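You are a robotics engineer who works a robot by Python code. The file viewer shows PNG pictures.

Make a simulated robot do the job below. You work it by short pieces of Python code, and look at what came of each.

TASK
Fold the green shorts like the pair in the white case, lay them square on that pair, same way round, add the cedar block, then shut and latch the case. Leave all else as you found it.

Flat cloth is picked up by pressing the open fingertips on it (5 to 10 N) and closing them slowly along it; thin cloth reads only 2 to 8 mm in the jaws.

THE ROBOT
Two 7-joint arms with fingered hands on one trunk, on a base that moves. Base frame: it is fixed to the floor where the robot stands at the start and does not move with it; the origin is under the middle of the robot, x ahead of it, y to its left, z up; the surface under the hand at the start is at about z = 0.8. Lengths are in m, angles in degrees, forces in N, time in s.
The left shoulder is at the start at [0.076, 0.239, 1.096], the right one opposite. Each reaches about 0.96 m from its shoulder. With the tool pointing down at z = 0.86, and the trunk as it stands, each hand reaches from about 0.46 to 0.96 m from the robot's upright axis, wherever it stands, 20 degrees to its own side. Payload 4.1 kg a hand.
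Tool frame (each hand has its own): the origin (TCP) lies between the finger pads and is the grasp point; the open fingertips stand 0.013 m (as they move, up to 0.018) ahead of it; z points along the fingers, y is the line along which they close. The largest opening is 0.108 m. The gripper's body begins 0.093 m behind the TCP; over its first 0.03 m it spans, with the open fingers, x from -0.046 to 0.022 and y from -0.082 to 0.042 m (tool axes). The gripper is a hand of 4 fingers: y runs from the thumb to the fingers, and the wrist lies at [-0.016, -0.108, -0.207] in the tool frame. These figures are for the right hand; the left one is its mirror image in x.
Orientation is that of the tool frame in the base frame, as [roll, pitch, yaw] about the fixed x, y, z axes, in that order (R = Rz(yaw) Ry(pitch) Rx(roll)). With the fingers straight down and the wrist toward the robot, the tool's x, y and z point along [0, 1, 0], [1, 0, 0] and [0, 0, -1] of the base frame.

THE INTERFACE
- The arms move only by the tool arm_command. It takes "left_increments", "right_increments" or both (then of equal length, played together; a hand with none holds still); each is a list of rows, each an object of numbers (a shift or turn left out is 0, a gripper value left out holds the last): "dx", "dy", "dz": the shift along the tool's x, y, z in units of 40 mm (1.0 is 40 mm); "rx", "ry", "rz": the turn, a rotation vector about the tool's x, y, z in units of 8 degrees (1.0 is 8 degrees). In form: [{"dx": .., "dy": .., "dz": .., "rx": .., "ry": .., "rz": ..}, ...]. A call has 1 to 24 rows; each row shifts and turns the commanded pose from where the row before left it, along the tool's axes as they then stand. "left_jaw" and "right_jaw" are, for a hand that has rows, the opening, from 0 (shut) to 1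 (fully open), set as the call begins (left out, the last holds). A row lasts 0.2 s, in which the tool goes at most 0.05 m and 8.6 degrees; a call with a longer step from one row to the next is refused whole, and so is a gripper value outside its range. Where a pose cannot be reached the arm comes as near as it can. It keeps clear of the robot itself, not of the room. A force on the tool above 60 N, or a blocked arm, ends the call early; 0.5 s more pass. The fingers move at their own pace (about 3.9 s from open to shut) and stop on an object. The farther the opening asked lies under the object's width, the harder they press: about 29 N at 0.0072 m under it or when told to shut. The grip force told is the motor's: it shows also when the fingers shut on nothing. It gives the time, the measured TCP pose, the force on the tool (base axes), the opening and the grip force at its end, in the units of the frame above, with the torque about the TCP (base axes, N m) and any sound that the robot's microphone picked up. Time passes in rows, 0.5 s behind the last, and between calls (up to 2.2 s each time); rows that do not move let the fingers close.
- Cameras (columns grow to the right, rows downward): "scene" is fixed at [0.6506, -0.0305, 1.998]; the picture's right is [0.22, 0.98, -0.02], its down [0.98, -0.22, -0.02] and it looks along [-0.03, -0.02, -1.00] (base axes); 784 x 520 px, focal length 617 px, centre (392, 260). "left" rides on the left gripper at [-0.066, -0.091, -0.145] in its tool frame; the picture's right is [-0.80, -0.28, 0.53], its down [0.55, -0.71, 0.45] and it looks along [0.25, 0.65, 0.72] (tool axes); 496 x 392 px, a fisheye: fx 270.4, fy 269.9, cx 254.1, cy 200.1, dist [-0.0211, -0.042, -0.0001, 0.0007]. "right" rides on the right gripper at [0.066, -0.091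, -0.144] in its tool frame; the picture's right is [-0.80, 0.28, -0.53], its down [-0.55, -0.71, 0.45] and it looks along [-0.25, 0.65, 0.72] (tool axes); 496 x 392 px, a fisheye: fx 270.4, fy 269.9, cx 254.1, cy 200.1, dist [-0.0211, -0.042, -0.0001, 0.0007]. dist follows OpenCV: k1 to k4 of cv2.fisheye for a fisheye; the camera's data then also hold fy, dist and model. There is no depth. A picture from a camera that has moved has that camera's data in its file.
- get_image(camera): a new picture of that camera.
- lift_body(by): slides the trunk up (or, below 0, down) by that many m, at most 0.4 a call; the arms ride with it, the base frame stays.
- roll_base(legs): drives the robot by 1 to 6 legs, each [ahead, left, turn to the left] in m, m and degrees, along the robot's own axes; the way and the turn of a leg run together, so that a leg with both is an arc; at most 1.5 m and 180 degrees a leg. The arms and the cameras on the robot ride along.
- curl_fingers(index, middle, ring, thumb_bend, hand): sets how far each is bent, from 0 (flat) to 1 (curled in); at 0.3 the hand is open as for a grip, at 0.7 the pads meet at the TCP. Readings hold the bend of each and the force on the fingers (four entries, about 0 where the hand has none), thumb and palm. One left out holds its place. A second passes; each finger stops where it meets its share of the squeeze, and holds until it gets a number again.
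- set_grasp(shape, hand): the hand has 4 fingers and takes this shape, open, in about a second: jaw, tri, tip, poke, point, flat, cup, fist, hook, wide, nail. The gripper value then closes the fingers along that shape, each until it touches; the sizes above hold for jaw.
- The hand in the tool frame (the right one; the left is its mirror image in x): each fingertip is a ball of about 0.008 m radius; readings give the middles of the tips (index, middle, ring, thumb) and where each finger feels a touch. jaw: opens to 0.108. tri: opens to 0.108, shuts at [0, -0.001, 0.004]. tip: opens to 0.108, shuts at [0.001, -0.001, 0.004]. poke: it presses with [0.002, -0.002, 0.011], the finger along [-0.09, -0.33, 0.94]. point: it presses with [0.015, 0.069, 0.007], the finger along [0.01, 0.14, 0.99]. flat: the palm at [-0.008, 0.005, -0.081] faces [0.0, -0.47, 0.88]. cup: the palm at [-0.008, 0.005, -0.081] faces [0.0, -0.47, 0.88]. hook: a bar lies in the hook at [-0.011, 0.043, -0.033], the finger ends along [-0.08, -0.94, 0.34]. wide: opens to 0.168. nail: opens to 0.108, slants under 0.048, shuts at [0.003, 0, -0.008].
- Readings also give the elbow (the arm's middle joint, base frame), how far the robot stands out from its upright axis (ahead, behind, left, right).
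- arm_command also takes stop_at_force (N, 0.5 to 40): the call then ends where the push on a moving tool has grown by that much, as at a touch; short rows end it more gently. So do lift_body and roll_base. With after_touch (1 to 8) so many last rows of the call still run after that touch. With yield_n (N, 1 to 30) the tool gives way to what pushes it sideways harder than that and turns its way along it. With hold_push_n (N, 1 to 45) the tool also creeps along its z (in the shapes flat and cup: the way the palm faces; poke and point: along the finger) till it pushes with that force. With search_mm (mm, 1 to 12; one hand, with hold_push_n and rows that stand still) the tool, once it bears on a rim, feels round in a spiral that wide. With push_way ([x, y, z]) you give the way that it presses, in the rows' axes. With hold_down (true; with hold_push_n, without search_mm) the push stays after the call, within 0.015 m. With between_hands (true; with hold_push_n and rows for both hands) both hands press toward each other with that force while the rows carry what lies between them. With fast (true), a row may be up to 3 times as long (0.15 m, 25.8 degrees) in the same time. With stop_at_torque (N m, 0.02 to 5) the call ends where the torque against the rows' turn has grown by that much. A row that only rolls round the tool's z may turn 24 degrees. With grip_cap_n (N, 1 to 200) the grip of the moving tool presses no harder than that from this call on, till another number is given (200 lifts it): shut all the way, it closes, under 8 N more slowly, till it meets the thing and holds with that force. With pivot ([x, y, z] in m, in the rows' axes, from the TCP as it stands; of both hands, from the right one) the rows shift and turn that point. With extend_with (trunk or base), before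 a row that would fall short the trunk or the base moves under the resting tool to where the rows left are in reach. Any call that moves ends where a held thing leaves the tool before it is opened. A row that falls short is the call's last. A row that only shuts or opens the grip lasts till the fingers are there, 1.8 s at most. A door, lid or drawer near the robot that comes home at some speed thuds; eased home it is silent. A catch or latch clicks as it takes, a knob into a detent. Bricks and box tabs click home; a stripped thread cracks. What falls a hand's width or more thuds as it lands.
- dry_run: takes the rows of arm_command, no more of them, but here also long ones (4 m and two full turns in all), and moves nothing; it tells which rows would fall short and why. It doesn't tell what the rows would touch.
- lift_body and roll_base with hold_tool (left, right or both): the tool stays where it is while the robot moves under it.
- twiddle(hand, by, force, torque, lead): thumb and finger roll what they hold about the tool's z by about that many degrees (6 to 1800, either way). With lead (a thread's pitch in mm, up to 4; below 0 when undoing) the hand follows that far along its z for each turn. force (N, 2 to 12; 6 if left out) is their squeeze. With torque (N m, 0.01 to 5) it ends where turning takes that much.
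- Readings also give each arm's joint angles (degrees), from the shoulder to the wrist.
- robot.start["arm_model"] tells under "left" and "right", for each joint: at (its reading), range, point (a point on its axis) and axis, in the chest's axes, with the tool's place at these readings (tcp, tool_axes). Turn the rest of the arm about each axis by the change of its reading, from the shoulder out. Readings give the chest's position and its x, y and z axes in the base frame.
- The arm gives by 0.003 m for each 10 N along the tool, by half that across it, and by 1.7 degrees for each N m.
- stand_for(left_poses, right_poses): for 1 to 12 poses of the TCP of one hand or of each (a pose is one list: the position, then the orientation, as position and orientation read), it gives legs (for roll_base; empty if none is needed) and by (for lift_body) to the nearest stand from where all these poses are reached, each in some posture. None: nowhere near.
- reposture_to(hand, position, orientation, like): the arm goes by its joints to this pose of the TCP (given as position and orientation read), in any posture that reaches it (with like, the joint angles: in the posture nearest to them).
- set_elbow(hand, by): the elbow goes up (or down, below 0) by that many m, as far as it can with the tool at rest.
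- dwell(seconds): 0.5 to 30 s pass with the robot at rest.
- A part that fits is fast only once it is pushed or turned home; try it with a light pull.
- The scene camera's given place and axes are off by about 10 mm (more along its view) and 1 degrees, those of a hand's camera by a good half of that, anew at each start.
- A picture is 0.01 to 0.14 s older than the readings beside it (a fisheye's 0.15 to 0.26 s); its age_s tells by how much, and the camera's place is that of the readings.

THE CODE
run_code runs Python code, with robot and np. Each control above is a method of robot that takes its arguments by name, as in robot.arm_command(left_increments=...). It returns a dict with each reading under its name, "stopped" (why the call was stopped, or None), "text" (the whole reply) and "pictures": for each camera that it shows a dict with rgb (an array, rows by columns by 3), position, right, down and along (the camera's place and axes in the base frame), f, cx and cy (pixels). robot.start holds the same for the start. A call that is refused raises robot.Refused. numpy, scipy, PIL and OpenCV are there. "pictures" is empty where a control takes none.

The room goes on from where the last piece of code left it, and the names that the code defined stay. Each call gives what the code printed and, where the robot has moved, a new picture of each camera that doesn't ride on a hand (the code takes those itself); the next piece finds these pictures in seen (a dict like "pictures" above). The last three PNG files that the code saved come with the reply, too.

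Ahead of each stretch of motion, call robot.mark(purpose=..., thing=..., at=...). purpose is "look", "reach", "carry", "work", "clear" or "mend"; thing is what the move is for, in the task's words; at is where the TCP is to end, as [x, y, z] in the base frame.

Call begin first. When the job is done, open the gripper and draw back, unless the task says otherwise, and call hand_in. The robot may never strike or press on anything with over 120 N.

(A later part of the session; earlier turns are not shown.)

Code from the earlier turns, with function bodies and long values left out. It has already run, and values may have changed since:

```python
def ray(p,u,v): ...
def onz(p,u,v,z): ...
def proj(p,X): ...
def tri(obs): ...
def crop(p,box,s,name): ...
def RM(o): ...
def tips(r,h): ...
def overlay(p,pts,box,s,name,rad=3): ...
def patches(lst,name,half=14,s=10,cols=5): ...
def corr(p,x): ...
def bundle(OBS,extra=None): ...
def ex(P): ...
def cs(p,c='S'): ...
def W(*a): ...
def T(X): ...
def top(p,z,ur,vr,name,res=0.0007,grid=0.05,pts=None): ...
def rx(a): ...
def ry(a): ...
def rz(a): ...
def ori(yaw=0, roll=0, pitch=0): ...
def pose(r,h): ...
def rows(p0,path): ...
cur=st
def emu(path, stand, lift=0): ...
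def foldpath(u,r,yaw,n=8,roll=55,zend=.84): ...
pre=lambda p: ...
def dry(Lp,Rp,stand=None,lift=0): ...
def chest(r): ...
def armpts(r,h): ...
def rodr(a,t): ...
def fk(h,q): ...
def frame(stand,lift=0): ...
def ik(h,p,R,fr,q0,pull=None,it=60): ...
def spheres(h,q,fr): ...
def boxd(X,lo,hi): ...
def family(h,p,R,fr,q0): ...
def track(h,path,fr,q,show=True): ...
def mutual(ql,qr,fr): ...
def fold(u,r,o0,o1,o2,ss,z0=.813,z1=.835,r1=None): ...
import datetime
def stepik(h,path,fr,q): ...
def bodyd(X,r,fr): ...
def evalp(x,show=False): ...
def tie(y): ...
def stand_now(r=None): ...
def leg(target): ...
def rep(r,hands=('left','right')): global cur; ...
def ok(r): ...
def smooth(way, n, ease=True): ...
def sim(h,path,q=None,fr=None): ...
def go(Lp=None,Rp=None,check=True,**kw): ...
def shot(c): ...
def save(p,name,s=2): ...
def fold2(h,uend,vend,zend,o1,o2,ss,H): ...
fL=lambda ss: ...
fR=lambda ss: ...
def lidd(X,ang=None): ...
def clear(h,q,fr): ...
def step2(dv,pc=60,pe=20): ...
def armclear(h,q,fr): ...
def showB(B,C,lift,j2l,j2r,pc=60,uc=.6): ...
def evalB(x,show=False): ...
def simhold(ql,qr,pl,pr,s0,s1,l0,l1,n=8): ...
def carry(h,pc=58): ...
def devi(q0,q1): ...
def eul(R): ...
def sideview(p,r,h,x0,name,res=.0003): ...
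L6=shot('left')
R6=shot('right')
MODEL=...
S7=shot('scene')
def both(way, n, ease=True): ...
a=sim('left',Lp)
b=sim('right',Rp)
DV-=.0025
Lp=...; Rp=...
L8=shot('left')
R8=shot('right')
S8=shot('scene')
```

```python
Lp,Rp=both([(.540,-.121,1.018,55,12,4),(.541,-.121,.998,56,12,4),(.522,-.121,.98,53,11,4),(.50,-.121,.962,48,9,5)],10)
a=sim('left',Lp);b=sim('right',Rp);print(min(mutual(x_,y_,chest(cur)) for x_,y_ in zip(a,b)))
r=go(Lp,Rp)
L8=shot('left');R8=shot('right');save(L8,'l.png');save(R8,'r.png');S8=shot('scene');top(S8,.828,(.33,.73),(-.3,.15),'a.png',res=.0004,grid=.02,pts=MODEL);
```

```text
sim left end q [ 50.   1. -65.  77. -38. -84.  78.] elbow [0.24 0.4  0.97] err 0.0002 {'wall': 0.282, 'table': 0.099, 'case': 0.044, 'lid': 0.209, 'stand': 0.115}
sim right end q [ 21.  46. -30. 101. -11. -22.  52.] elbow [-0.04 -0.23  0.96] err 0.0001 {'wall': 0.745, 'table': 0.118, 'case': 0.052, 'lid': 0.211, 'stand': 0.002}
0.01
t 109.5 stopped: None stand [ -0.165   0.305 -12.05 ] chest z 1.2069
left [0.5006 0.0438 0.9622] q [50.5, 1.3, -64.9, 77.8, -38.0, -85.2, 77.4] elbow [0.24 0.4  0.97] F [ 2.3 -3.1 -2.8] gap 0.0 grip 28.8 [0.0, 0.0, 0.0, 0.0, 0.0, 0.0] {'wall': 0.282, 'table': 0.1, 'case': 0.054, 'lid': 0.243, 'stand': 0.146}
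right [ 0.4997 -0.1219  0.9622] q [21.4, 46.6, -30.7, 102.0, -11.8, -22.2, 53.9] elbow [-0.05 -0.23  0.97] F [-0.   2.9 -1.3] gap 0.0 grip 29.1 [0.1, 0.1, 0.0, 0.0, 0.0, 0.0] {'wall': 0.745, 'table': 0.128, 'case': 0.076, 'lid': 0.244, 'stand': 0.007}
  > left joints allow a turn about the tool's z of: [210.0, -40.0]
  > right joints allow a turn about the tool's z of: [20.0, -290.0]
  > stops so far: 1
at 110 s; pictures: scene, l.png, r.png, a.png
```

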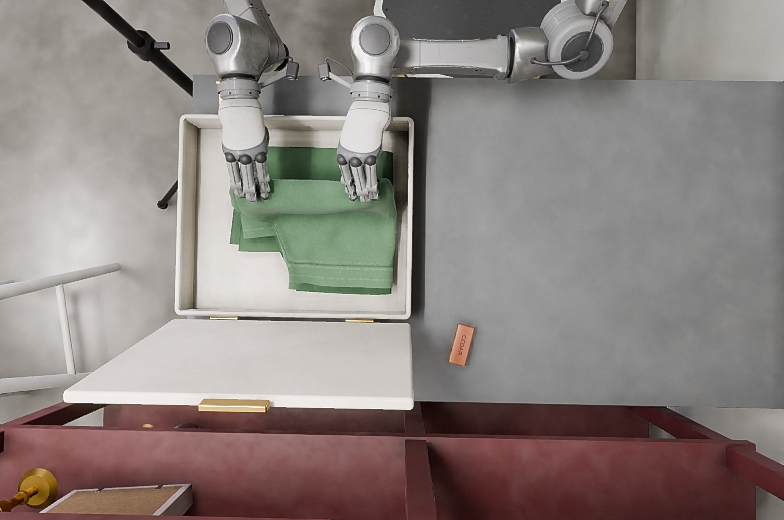

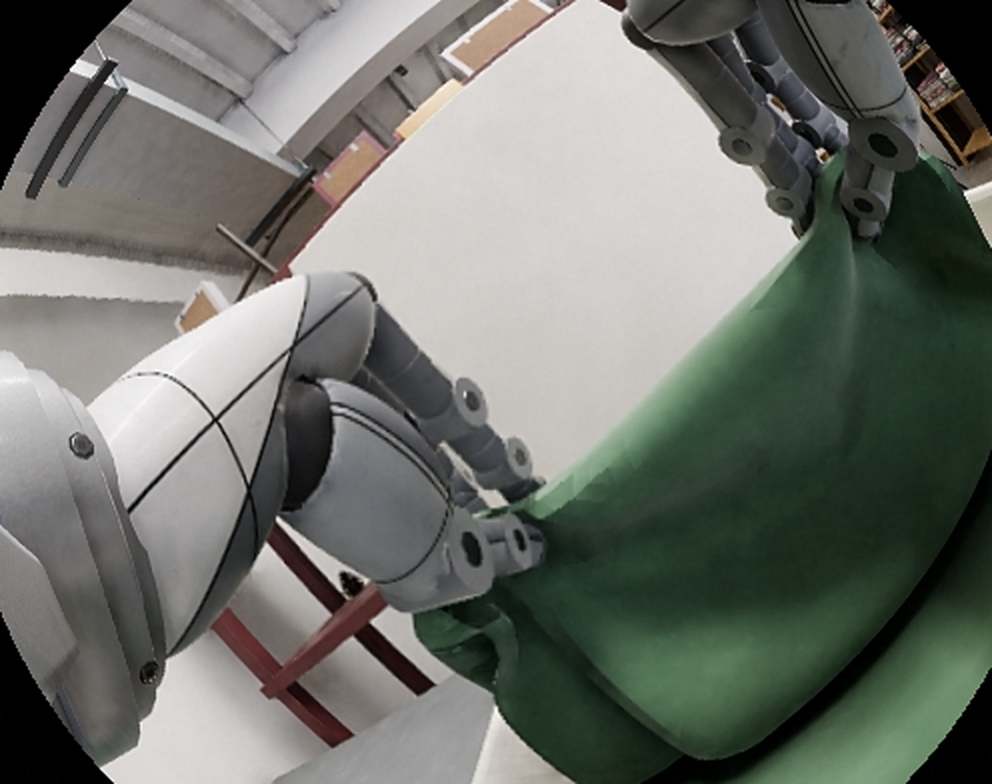

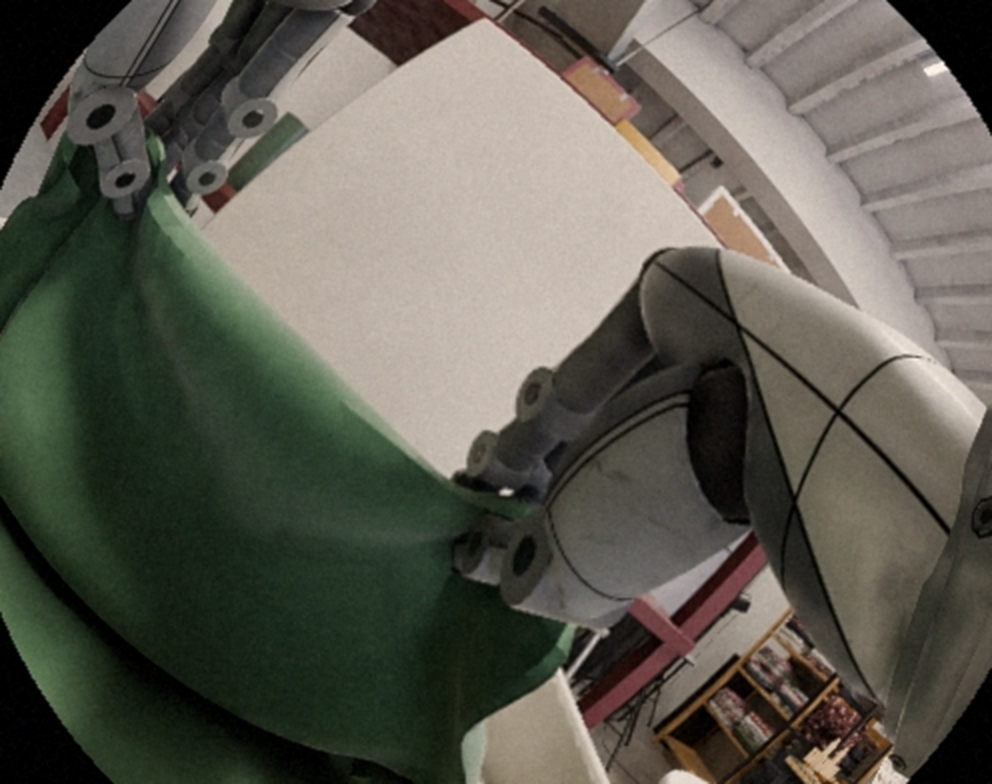

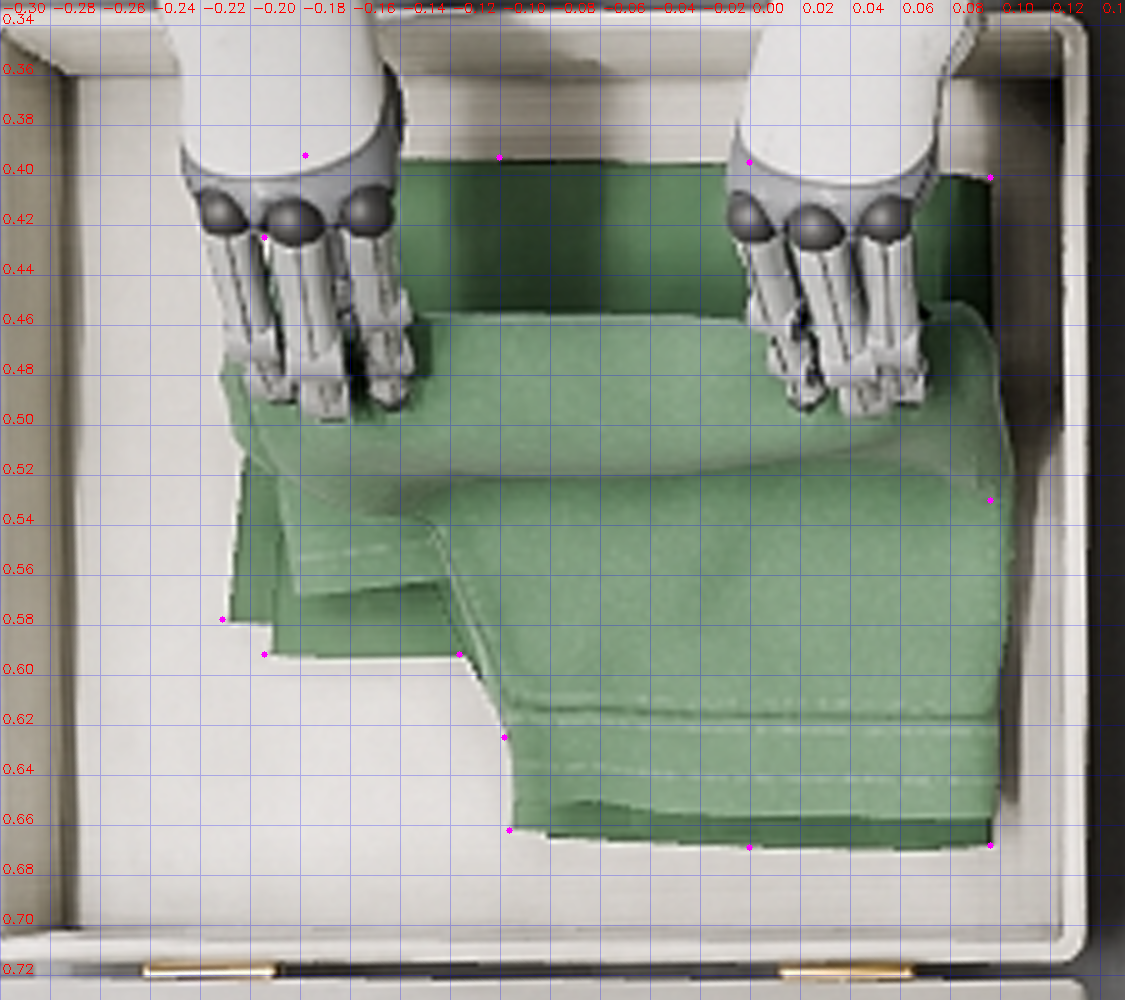

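```python
Lp,Rp=both([(.467,-.121,.926,38,3,7),(.431,-.121,.882,25,-2,8)],9)
a=sim('left',Lp);b=sim('right',Rp);print(min(mutual(x_,y_,chest(cur)) for x_,y_ in zip(a,b)))
r=go(Lp,Rp)
L8=shot('left');R8=shot('right');save(L8,'l.png');save(R8,'r.png');S8=shot('scene');top(S8,.828,(.33,.73),(-.3,.15),'a.png',res=.0004,grid=.02,pts=MODEL);
```

```text
sim left end q [ 40.  -1. -60.  87. -25. -86.  76.] elbow [0.19 0.4  0.92] err 0.0002 {'wall': 0.281, 'table': 0.077, 'case': 0.023, 'lid': 0.241, 'stand': 0.149}
sim right end q [ 25.  62. -46. 109.  13. -29.  58.] elbow [-0.07 -0.29  1.04] err 0.0 {'wall': 0.745, 'table': 0.111, 'case': 0.023, 'lid': 0.242, 'stand': -0.01}
0.012
t 112.0 stopped: None stand [ -0.165   0.305 -12.05 ] chest z 1.2067
left [0.4325 0.0443 0.8823] q [40.3, -1.4, -60.0, 87.1, -25.5, -86.8, 75.3] elbow [0.19 0.41 0.92] F [ 1.5  0.  -0.4] gap 0.0 grip 29.0 [0.1, 0.1, 0.0, 0.0, 0.1, 0.0] {'wall': 0.281, 'table': 0.077, 'case': 0.025, 'lid': 0.272, 'stand': 0.16}
right [ 0.4308 -0.1214  0.8821] q [24.4, 62.2, -45.3, 110.0, 13.2, -29.7, 57.4] elbow [-0.07 -0.29  1.04] F [ 0.2  0.5 -0.1] gap 0.0 grip 29.3 [0.0, 0.1, 0.1, 0.0, 0.0, 0.1] {'wall': 0.745, 'table': 0.114, 'case': 0.026, 'lid': 0.273, 'stand': -0.009}
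  > left joints allow a turn about the tool's z of: [280.0, -20.0]
  > right joints allow a turn about the tool's z of: [40.0, -310.0]
  > stops so far: 1
at 112 s; pictures: scene, l.png, r.png, a.png
```

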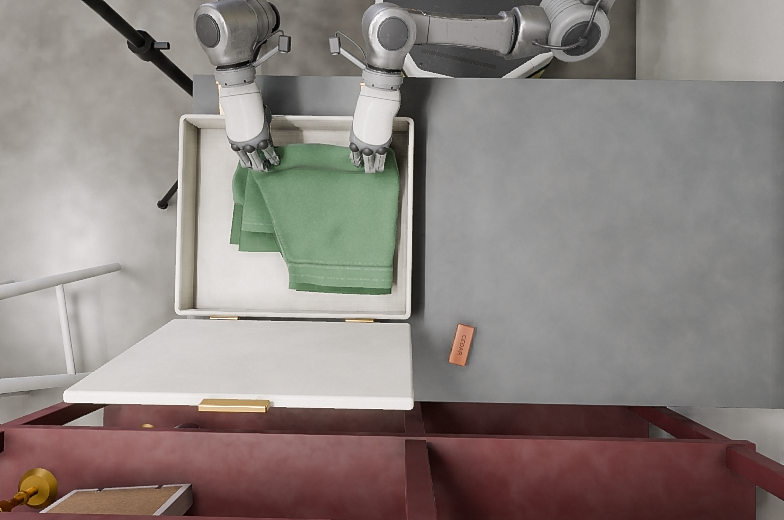

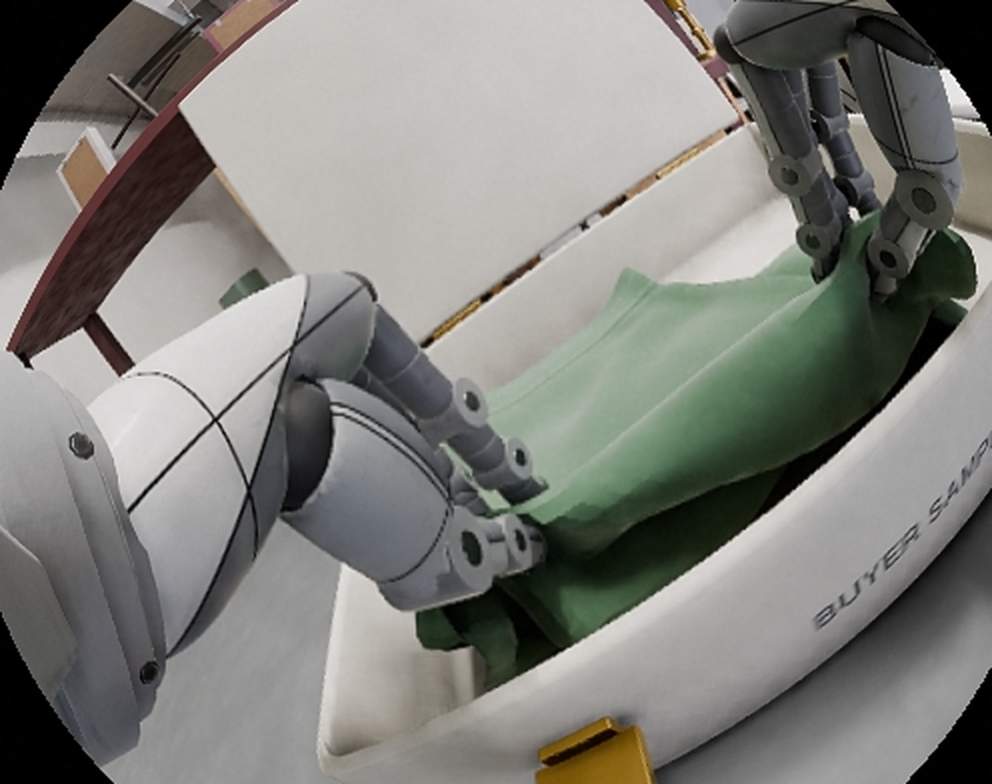

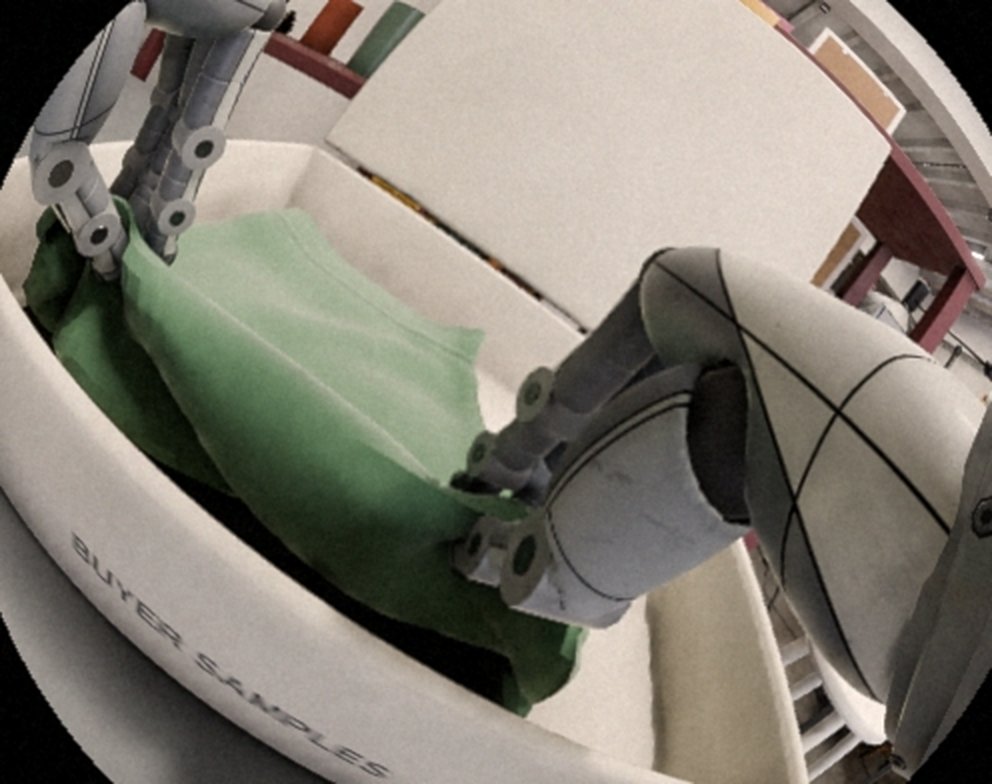

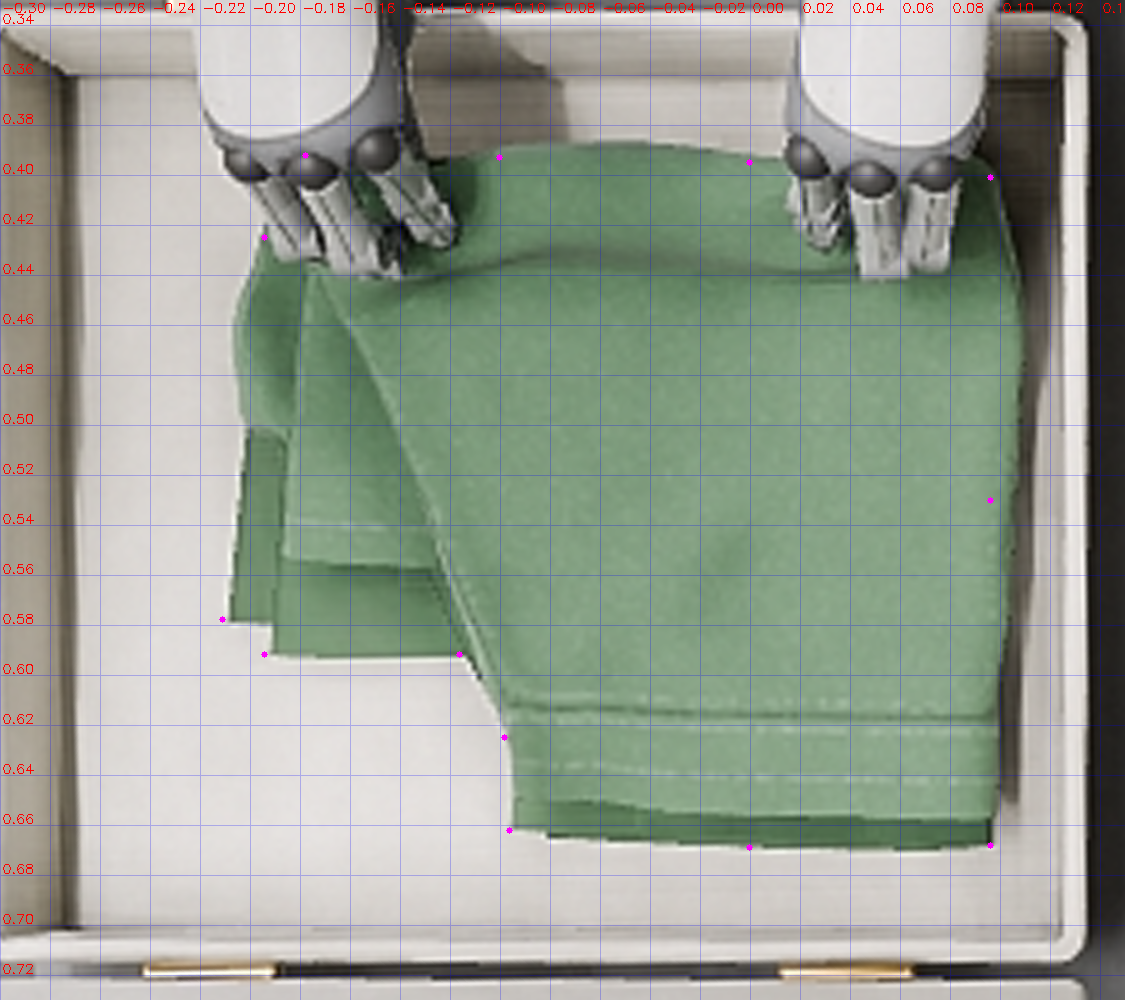

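```python
S=shot('scene'); L=shot('left'); R_=shot('right')
import inspect
print(MODEL)
print(pose(cur,'left'),pose(cur,'right'))
save(S,'s.png') if False else None
from PIL import Image
Image.fromarray(S['rgb']).resize((1568,1040),Image.LANCZOS).save('s.png')
Image.fromarray(L['rgb']).resize((992,784),Image.LANCZOS).save('l.png')
Image.fromarray(R_['rgb']).resize((992,784),Image.LANCZOS).save('r.png')
```

```text
[(0.392, -0.178), (0.393, -0.1), (0.395, 0), (0.401, 0.096), (0.53, 0.096), (0.668, 0.096), (0.669, 0), (0.662, -0.096), (0.625, -0.098), (0.592, -0.116), (0.592, -0.194), (0.578, -0.211), (0.425, -0.194)]
(array([ 0.4318, -0.0507,  0.8823]), array([[ 0.3533,  0.8513,  0.3879],
       [ 0.9351, -0.309 , -0.1736],
       [-0.0279,  0.424 , -0.9052]])) (array([ 0.3941, -0.2121,  0.8821]), array([[ 0.0853,  0.9001,  0.4273],
       [ 0.9955, -0.0943, -0.0002],
       [ 0.0401,  0.4254, -0.9041]]))
at 112 s; pictures: s.png, l.png, r.png
```

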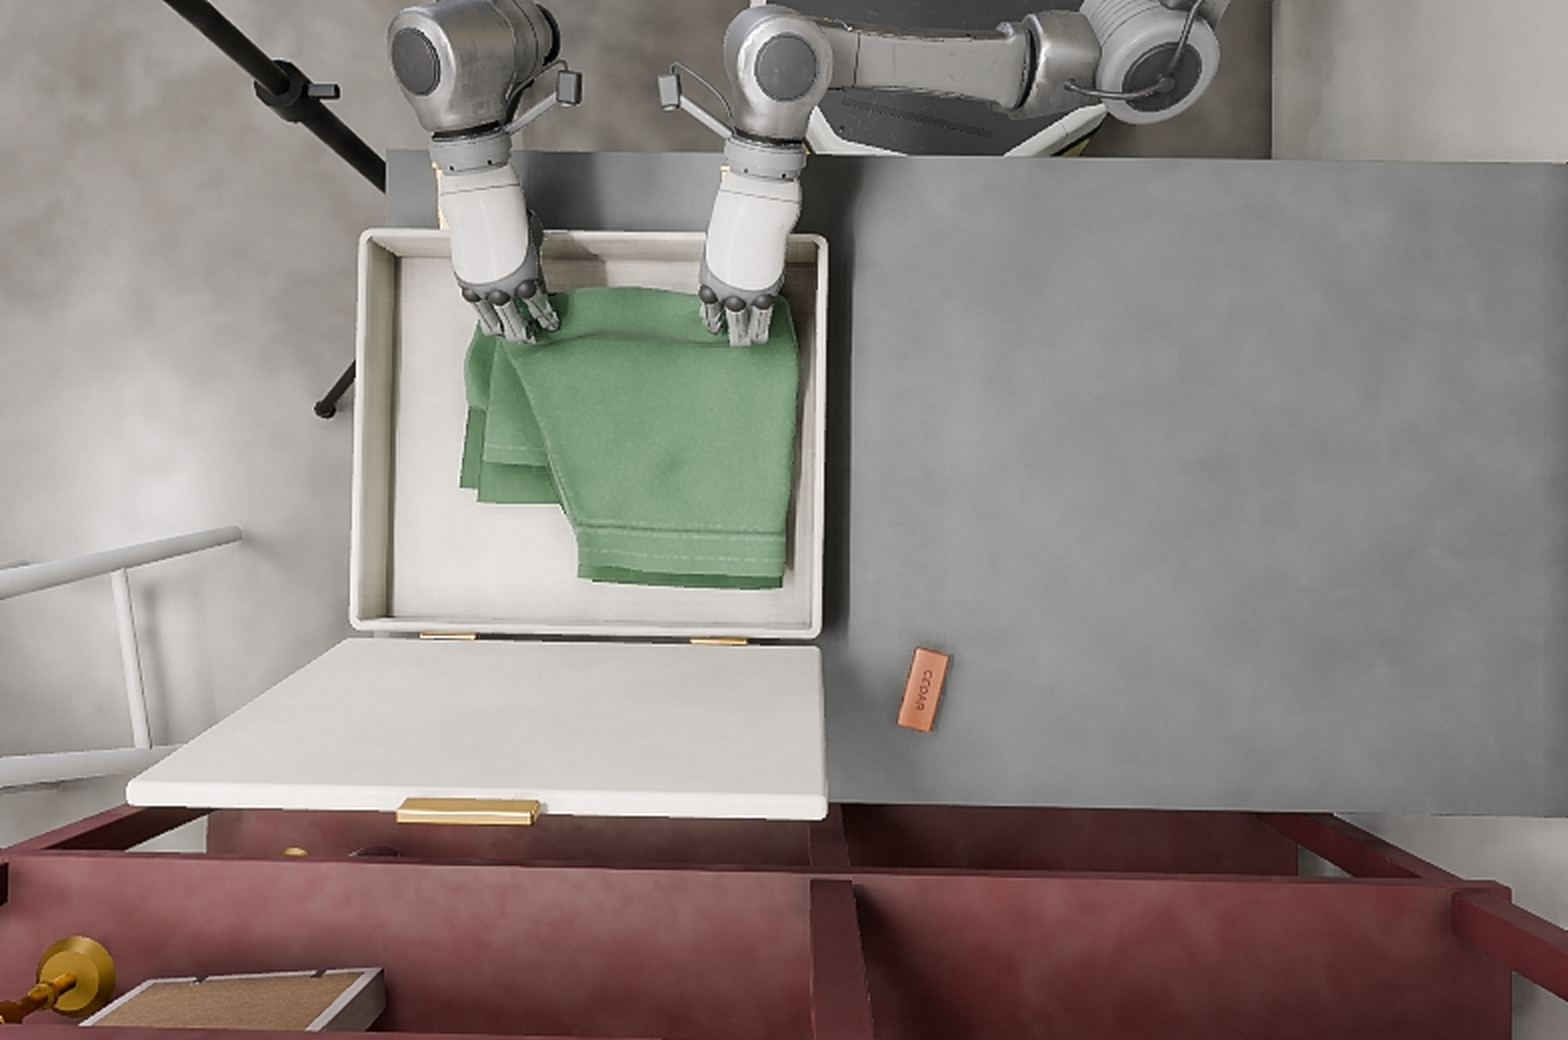

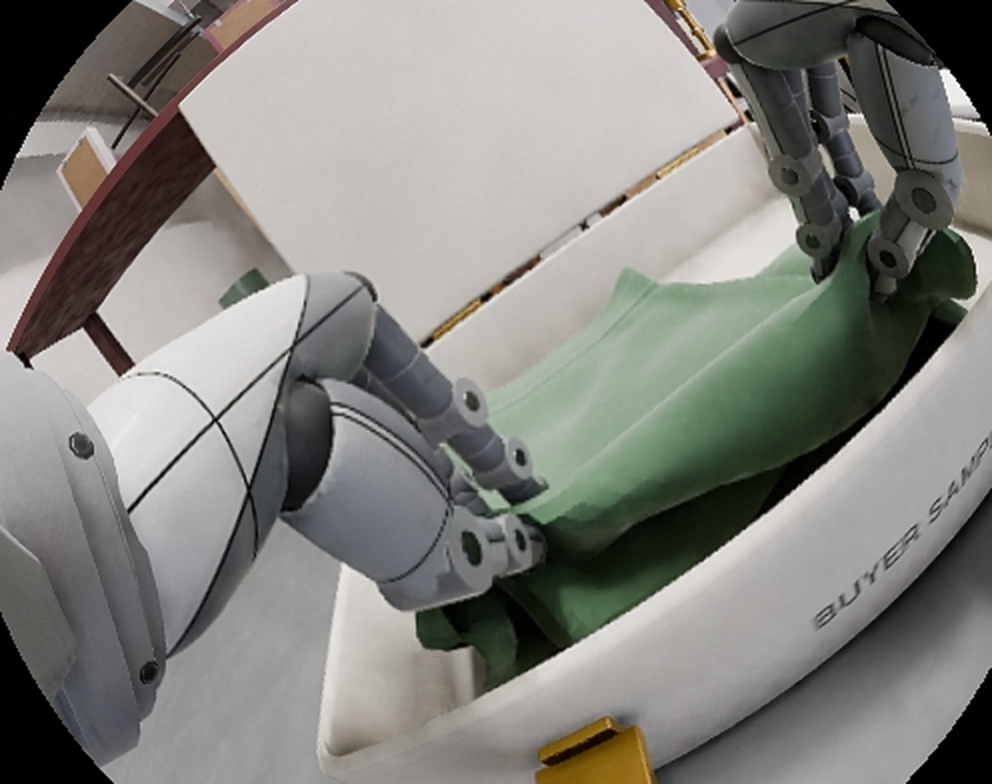

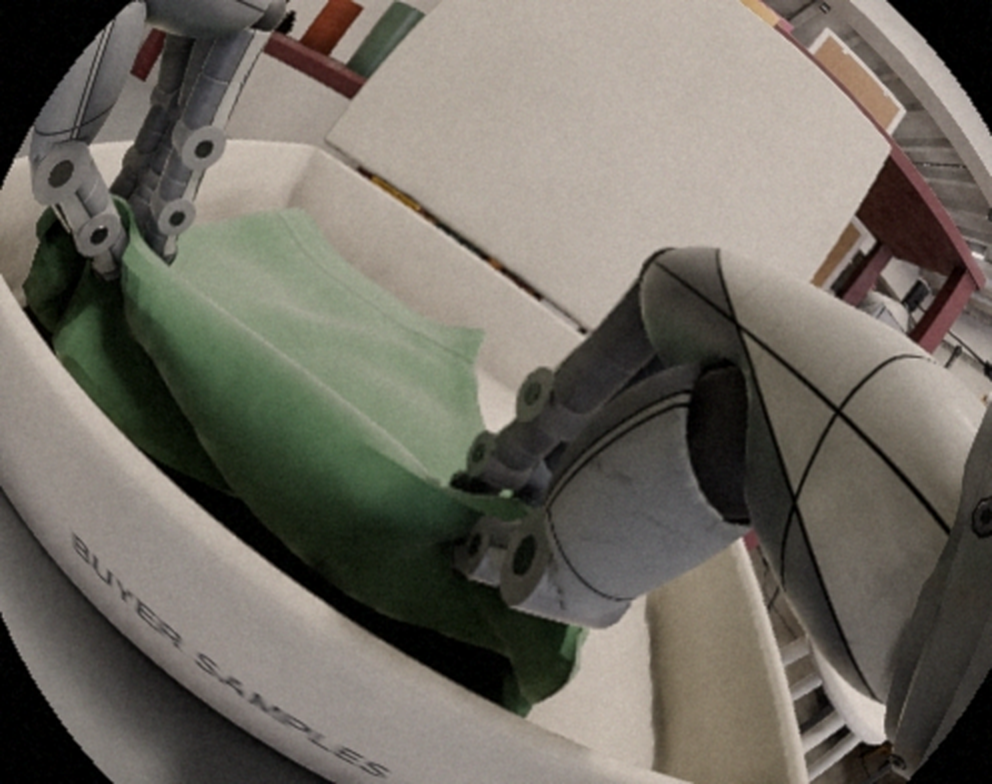

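```python
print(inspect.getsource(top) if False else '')
top(S,0.83,(0.33,0.73),(-0.30,0.15),'t.png',res=0.0004,pts=None)
crop(S,(215,120,415,310),6,'c.png')
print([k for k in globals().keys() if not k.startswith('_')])
```

```text
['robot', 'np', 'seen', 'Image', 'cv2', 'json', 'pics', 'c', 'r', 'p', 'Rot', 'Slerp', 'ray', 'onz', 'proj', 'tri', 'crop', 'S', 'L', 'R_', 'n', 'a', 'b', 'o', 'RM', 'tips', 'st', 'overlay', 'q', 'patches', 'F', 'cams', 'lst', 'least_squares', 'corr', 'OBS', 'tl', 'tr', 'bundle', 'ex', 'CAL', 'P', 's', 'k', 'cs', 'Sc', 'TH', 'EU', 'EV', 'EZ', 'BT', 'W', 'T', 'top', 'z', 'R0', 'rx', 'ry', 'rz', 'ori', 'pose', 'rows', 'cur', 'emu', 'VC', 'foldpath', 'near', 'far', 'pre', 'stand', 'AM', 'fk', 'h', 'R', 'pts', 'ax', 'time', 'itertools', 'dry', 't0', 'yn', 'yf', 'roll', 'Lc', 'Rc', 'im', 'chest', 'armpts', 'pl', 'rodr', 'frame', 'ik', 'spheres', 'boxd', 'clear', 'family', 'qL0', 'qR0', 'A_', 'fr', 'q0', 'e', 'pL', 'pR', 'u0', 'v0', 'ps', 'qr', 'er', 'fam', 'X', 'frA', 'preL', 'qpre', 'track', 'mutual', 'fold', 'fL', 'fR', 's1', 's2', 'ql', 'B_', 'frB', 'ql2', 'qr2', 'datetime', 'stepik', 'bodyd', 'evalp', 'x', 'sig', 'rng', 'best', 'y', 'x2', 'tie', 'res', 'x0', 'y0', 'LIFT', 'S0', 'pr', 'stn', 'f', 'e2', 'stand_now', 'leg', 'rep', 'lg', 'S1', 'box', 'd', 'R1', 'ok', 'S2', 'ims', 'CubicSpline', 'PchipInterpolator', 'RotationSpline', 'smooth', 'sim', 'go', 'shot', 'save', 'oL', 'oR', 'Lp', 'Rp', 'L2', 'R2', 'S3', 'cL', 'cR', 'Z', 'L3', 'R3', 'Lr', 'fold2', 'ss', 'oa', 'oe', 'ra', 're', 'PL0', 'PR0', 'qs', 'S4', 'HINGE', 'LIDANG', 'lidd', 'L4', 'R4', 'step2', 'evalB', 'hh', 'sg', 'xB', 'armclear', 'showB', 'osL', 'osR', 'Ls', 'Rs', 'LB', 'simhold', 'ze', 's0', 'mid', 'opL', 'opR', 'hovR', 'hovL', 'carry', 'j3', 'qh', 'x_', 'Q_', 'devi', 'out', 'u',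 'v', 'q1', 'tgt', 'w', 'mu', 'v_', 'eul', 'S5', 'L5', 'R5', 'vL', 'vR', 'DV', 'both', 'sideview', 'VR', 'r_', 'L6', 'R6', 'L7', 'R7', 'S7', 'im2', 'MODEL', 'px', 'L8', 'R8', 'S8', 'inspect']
at 112 s; pictures: t.png, c.png
```

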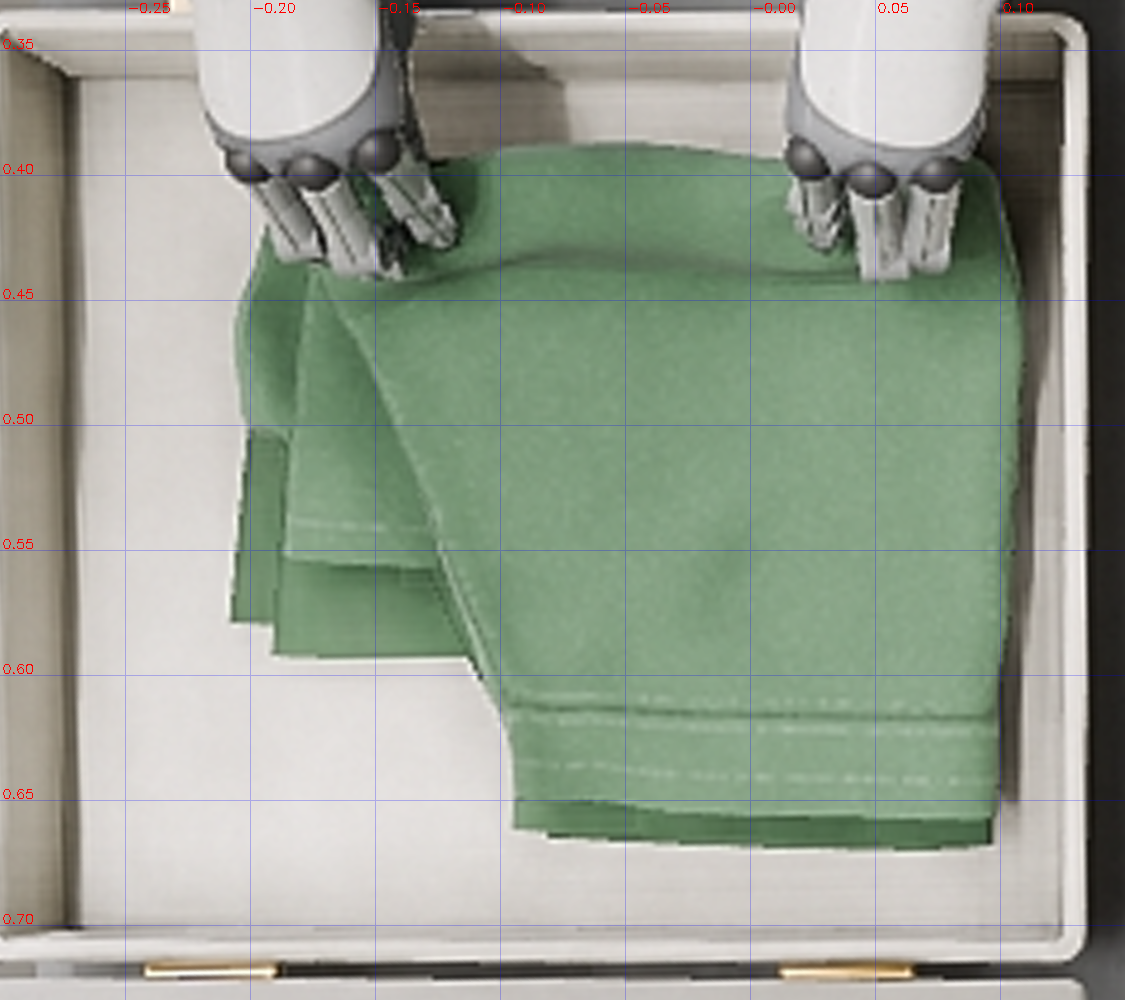

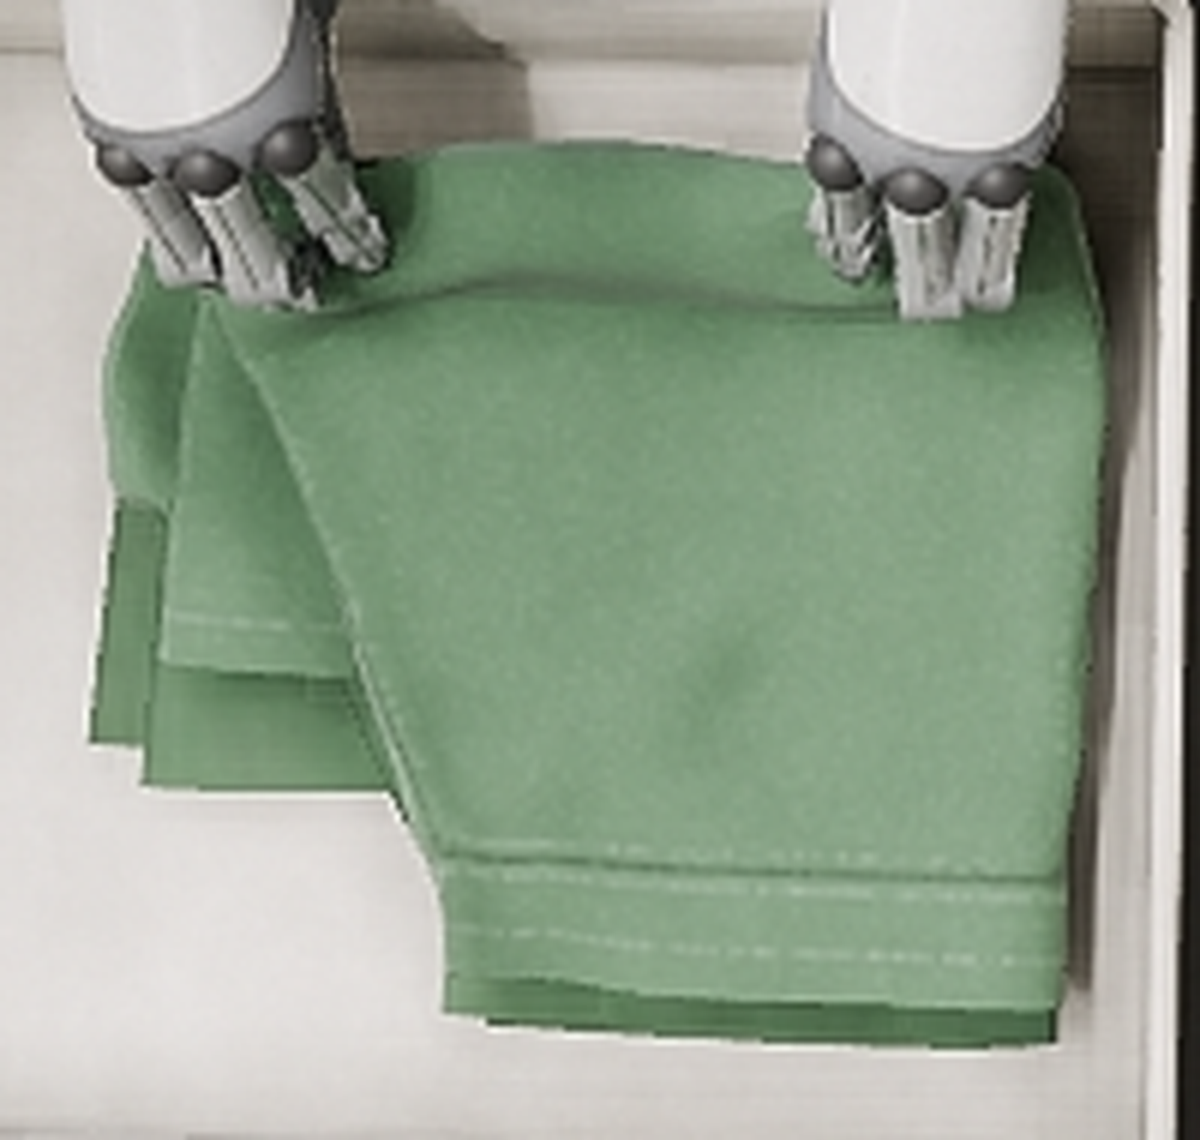

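```python
print(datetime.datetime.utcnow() if hasattr(datetime,'datetime') else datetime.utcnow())
def bright(p,box,s,name,g=0.55):
    a=p['rgb'][box[1]:box[3],box[0]:box[2]].astype(float)/255
    a=(a**g*255).astype(np.uint8)
    Image.fromarray(a).resize((a.shape[1]*s,a.shape[0]*s),Image.LANCZOS).save(name)
bright(L,(190,90,496,360),4,'l.png')
bright(R_,(0,80,310,370),4,'r.png')
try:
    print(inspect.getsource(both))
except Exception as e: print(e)
import dis
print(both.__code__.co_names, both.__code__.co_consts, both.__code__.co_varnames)
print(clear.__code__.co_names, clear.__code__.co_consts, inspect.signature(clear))
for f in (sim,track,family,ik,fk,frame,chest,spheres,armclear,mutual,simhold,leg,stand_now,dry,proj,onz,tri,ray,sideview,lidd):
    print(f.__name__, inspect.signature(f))
```

```text
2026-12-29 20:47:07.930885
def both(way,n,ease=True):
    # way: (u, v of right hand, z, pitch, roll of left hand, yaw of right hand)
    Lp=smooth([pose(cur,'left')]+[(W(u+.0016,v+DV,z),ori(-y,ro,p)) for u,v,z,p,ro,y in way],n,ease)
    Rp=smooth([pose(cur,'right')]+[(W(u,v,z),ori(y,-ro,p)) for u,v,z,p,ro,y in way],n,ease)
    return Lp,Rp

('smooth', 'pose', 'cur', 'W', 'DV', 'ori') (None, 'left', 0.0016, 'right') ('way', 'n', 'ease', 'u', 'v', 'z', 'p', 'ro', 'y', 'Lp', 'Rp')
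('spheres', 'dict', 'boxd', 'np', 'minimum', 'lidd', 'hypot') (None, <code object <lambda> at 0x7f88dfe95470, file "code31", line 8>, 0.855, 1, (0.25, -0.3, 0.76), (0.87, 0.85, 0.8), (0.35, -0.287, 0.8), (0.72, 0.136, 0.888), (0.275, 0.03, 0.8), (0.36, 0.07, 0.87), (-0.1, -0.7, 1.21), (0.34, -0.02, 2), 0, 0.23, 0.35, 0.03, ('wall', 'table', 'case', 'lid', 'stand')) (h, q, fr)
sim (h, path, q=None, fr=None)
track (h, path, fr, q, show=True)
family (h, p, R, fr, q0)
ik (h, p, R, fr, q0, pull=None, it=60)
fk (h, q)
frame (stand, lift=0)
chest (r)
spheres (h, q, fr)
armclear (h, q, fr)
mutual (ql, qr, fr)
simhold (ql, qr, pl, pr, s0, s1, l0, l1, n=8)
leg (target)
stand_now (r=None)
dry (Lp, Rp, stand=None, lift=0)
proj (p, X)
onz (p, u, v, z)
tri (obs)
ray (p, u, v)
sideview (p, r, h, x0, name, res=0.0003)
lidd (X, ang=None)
at 112 s; pictures: l.png, r.png
```

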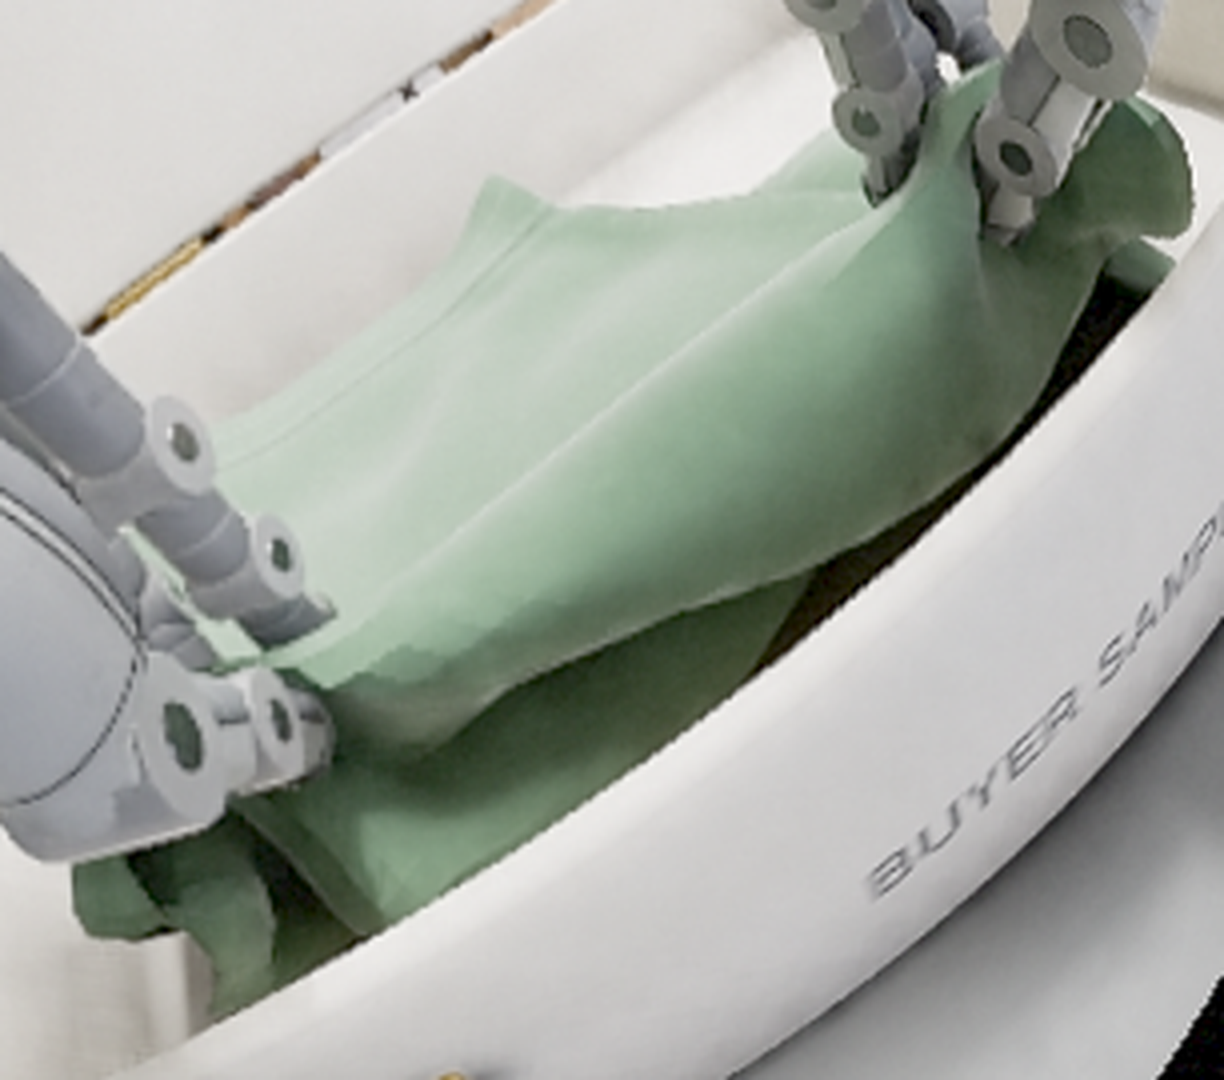

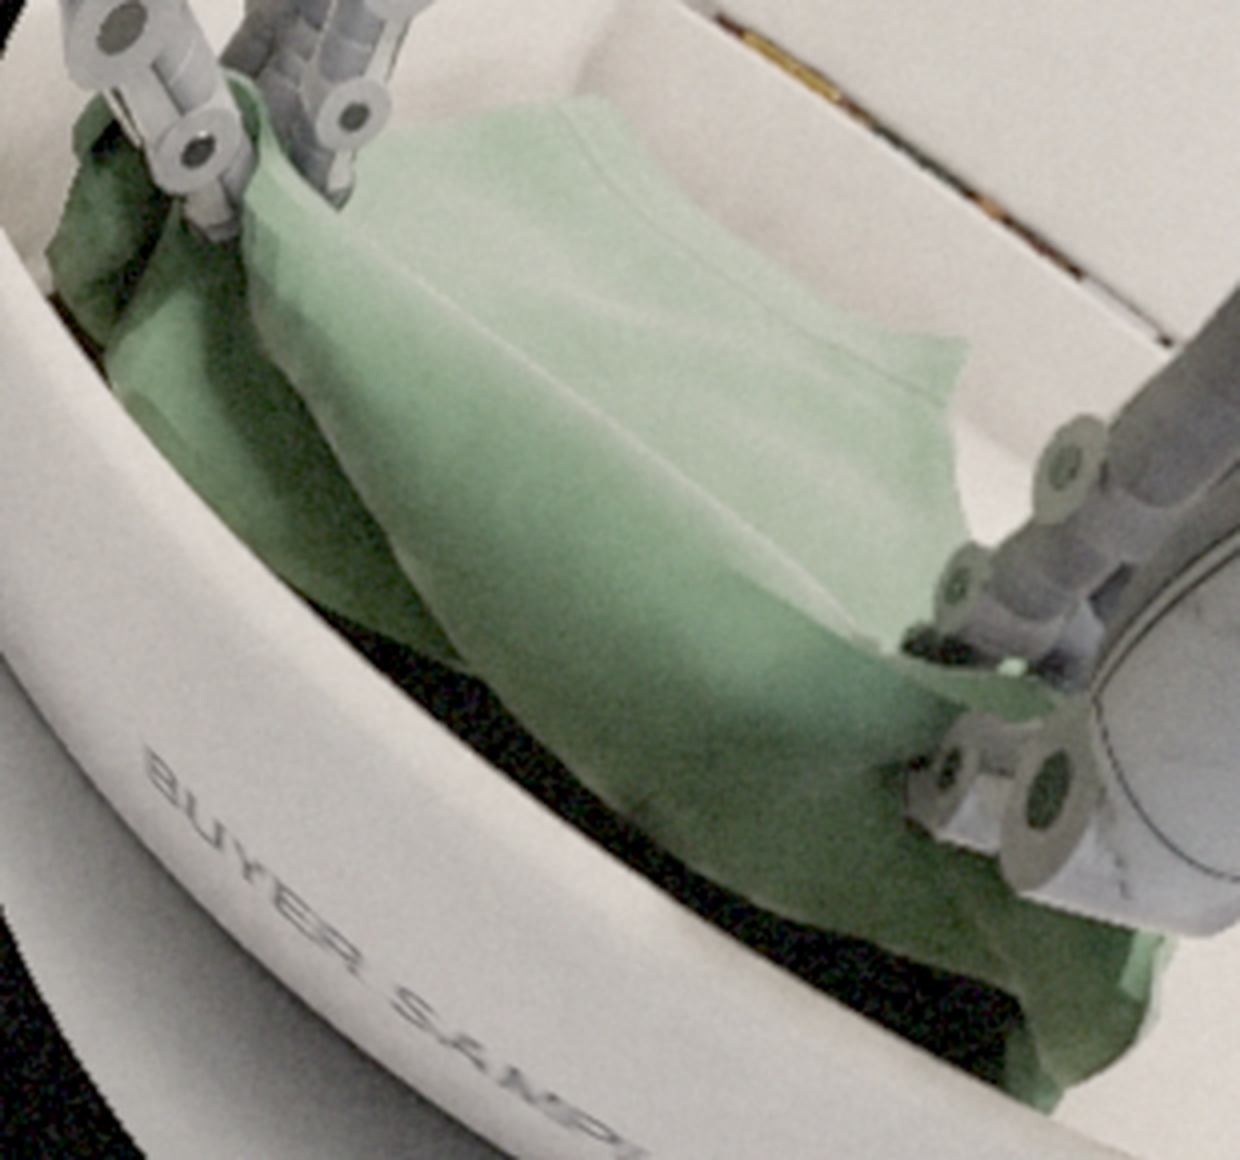

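```python
top(S7,0.83,(0.33,0.73),(-0.30,0.15),'t7.png',res=0.0005)
save(L6,'l6.png'); save(R6,'r6.png')
print(T(np.array(L6['position'])),T(np.array(R6['position'])))
```

```text
[ 0.454  -0.0062  1.1494] [ 0.4615 -0.0907  1.1562]
at 112 s; pictures: t7.png, l6.png, r6.png
```

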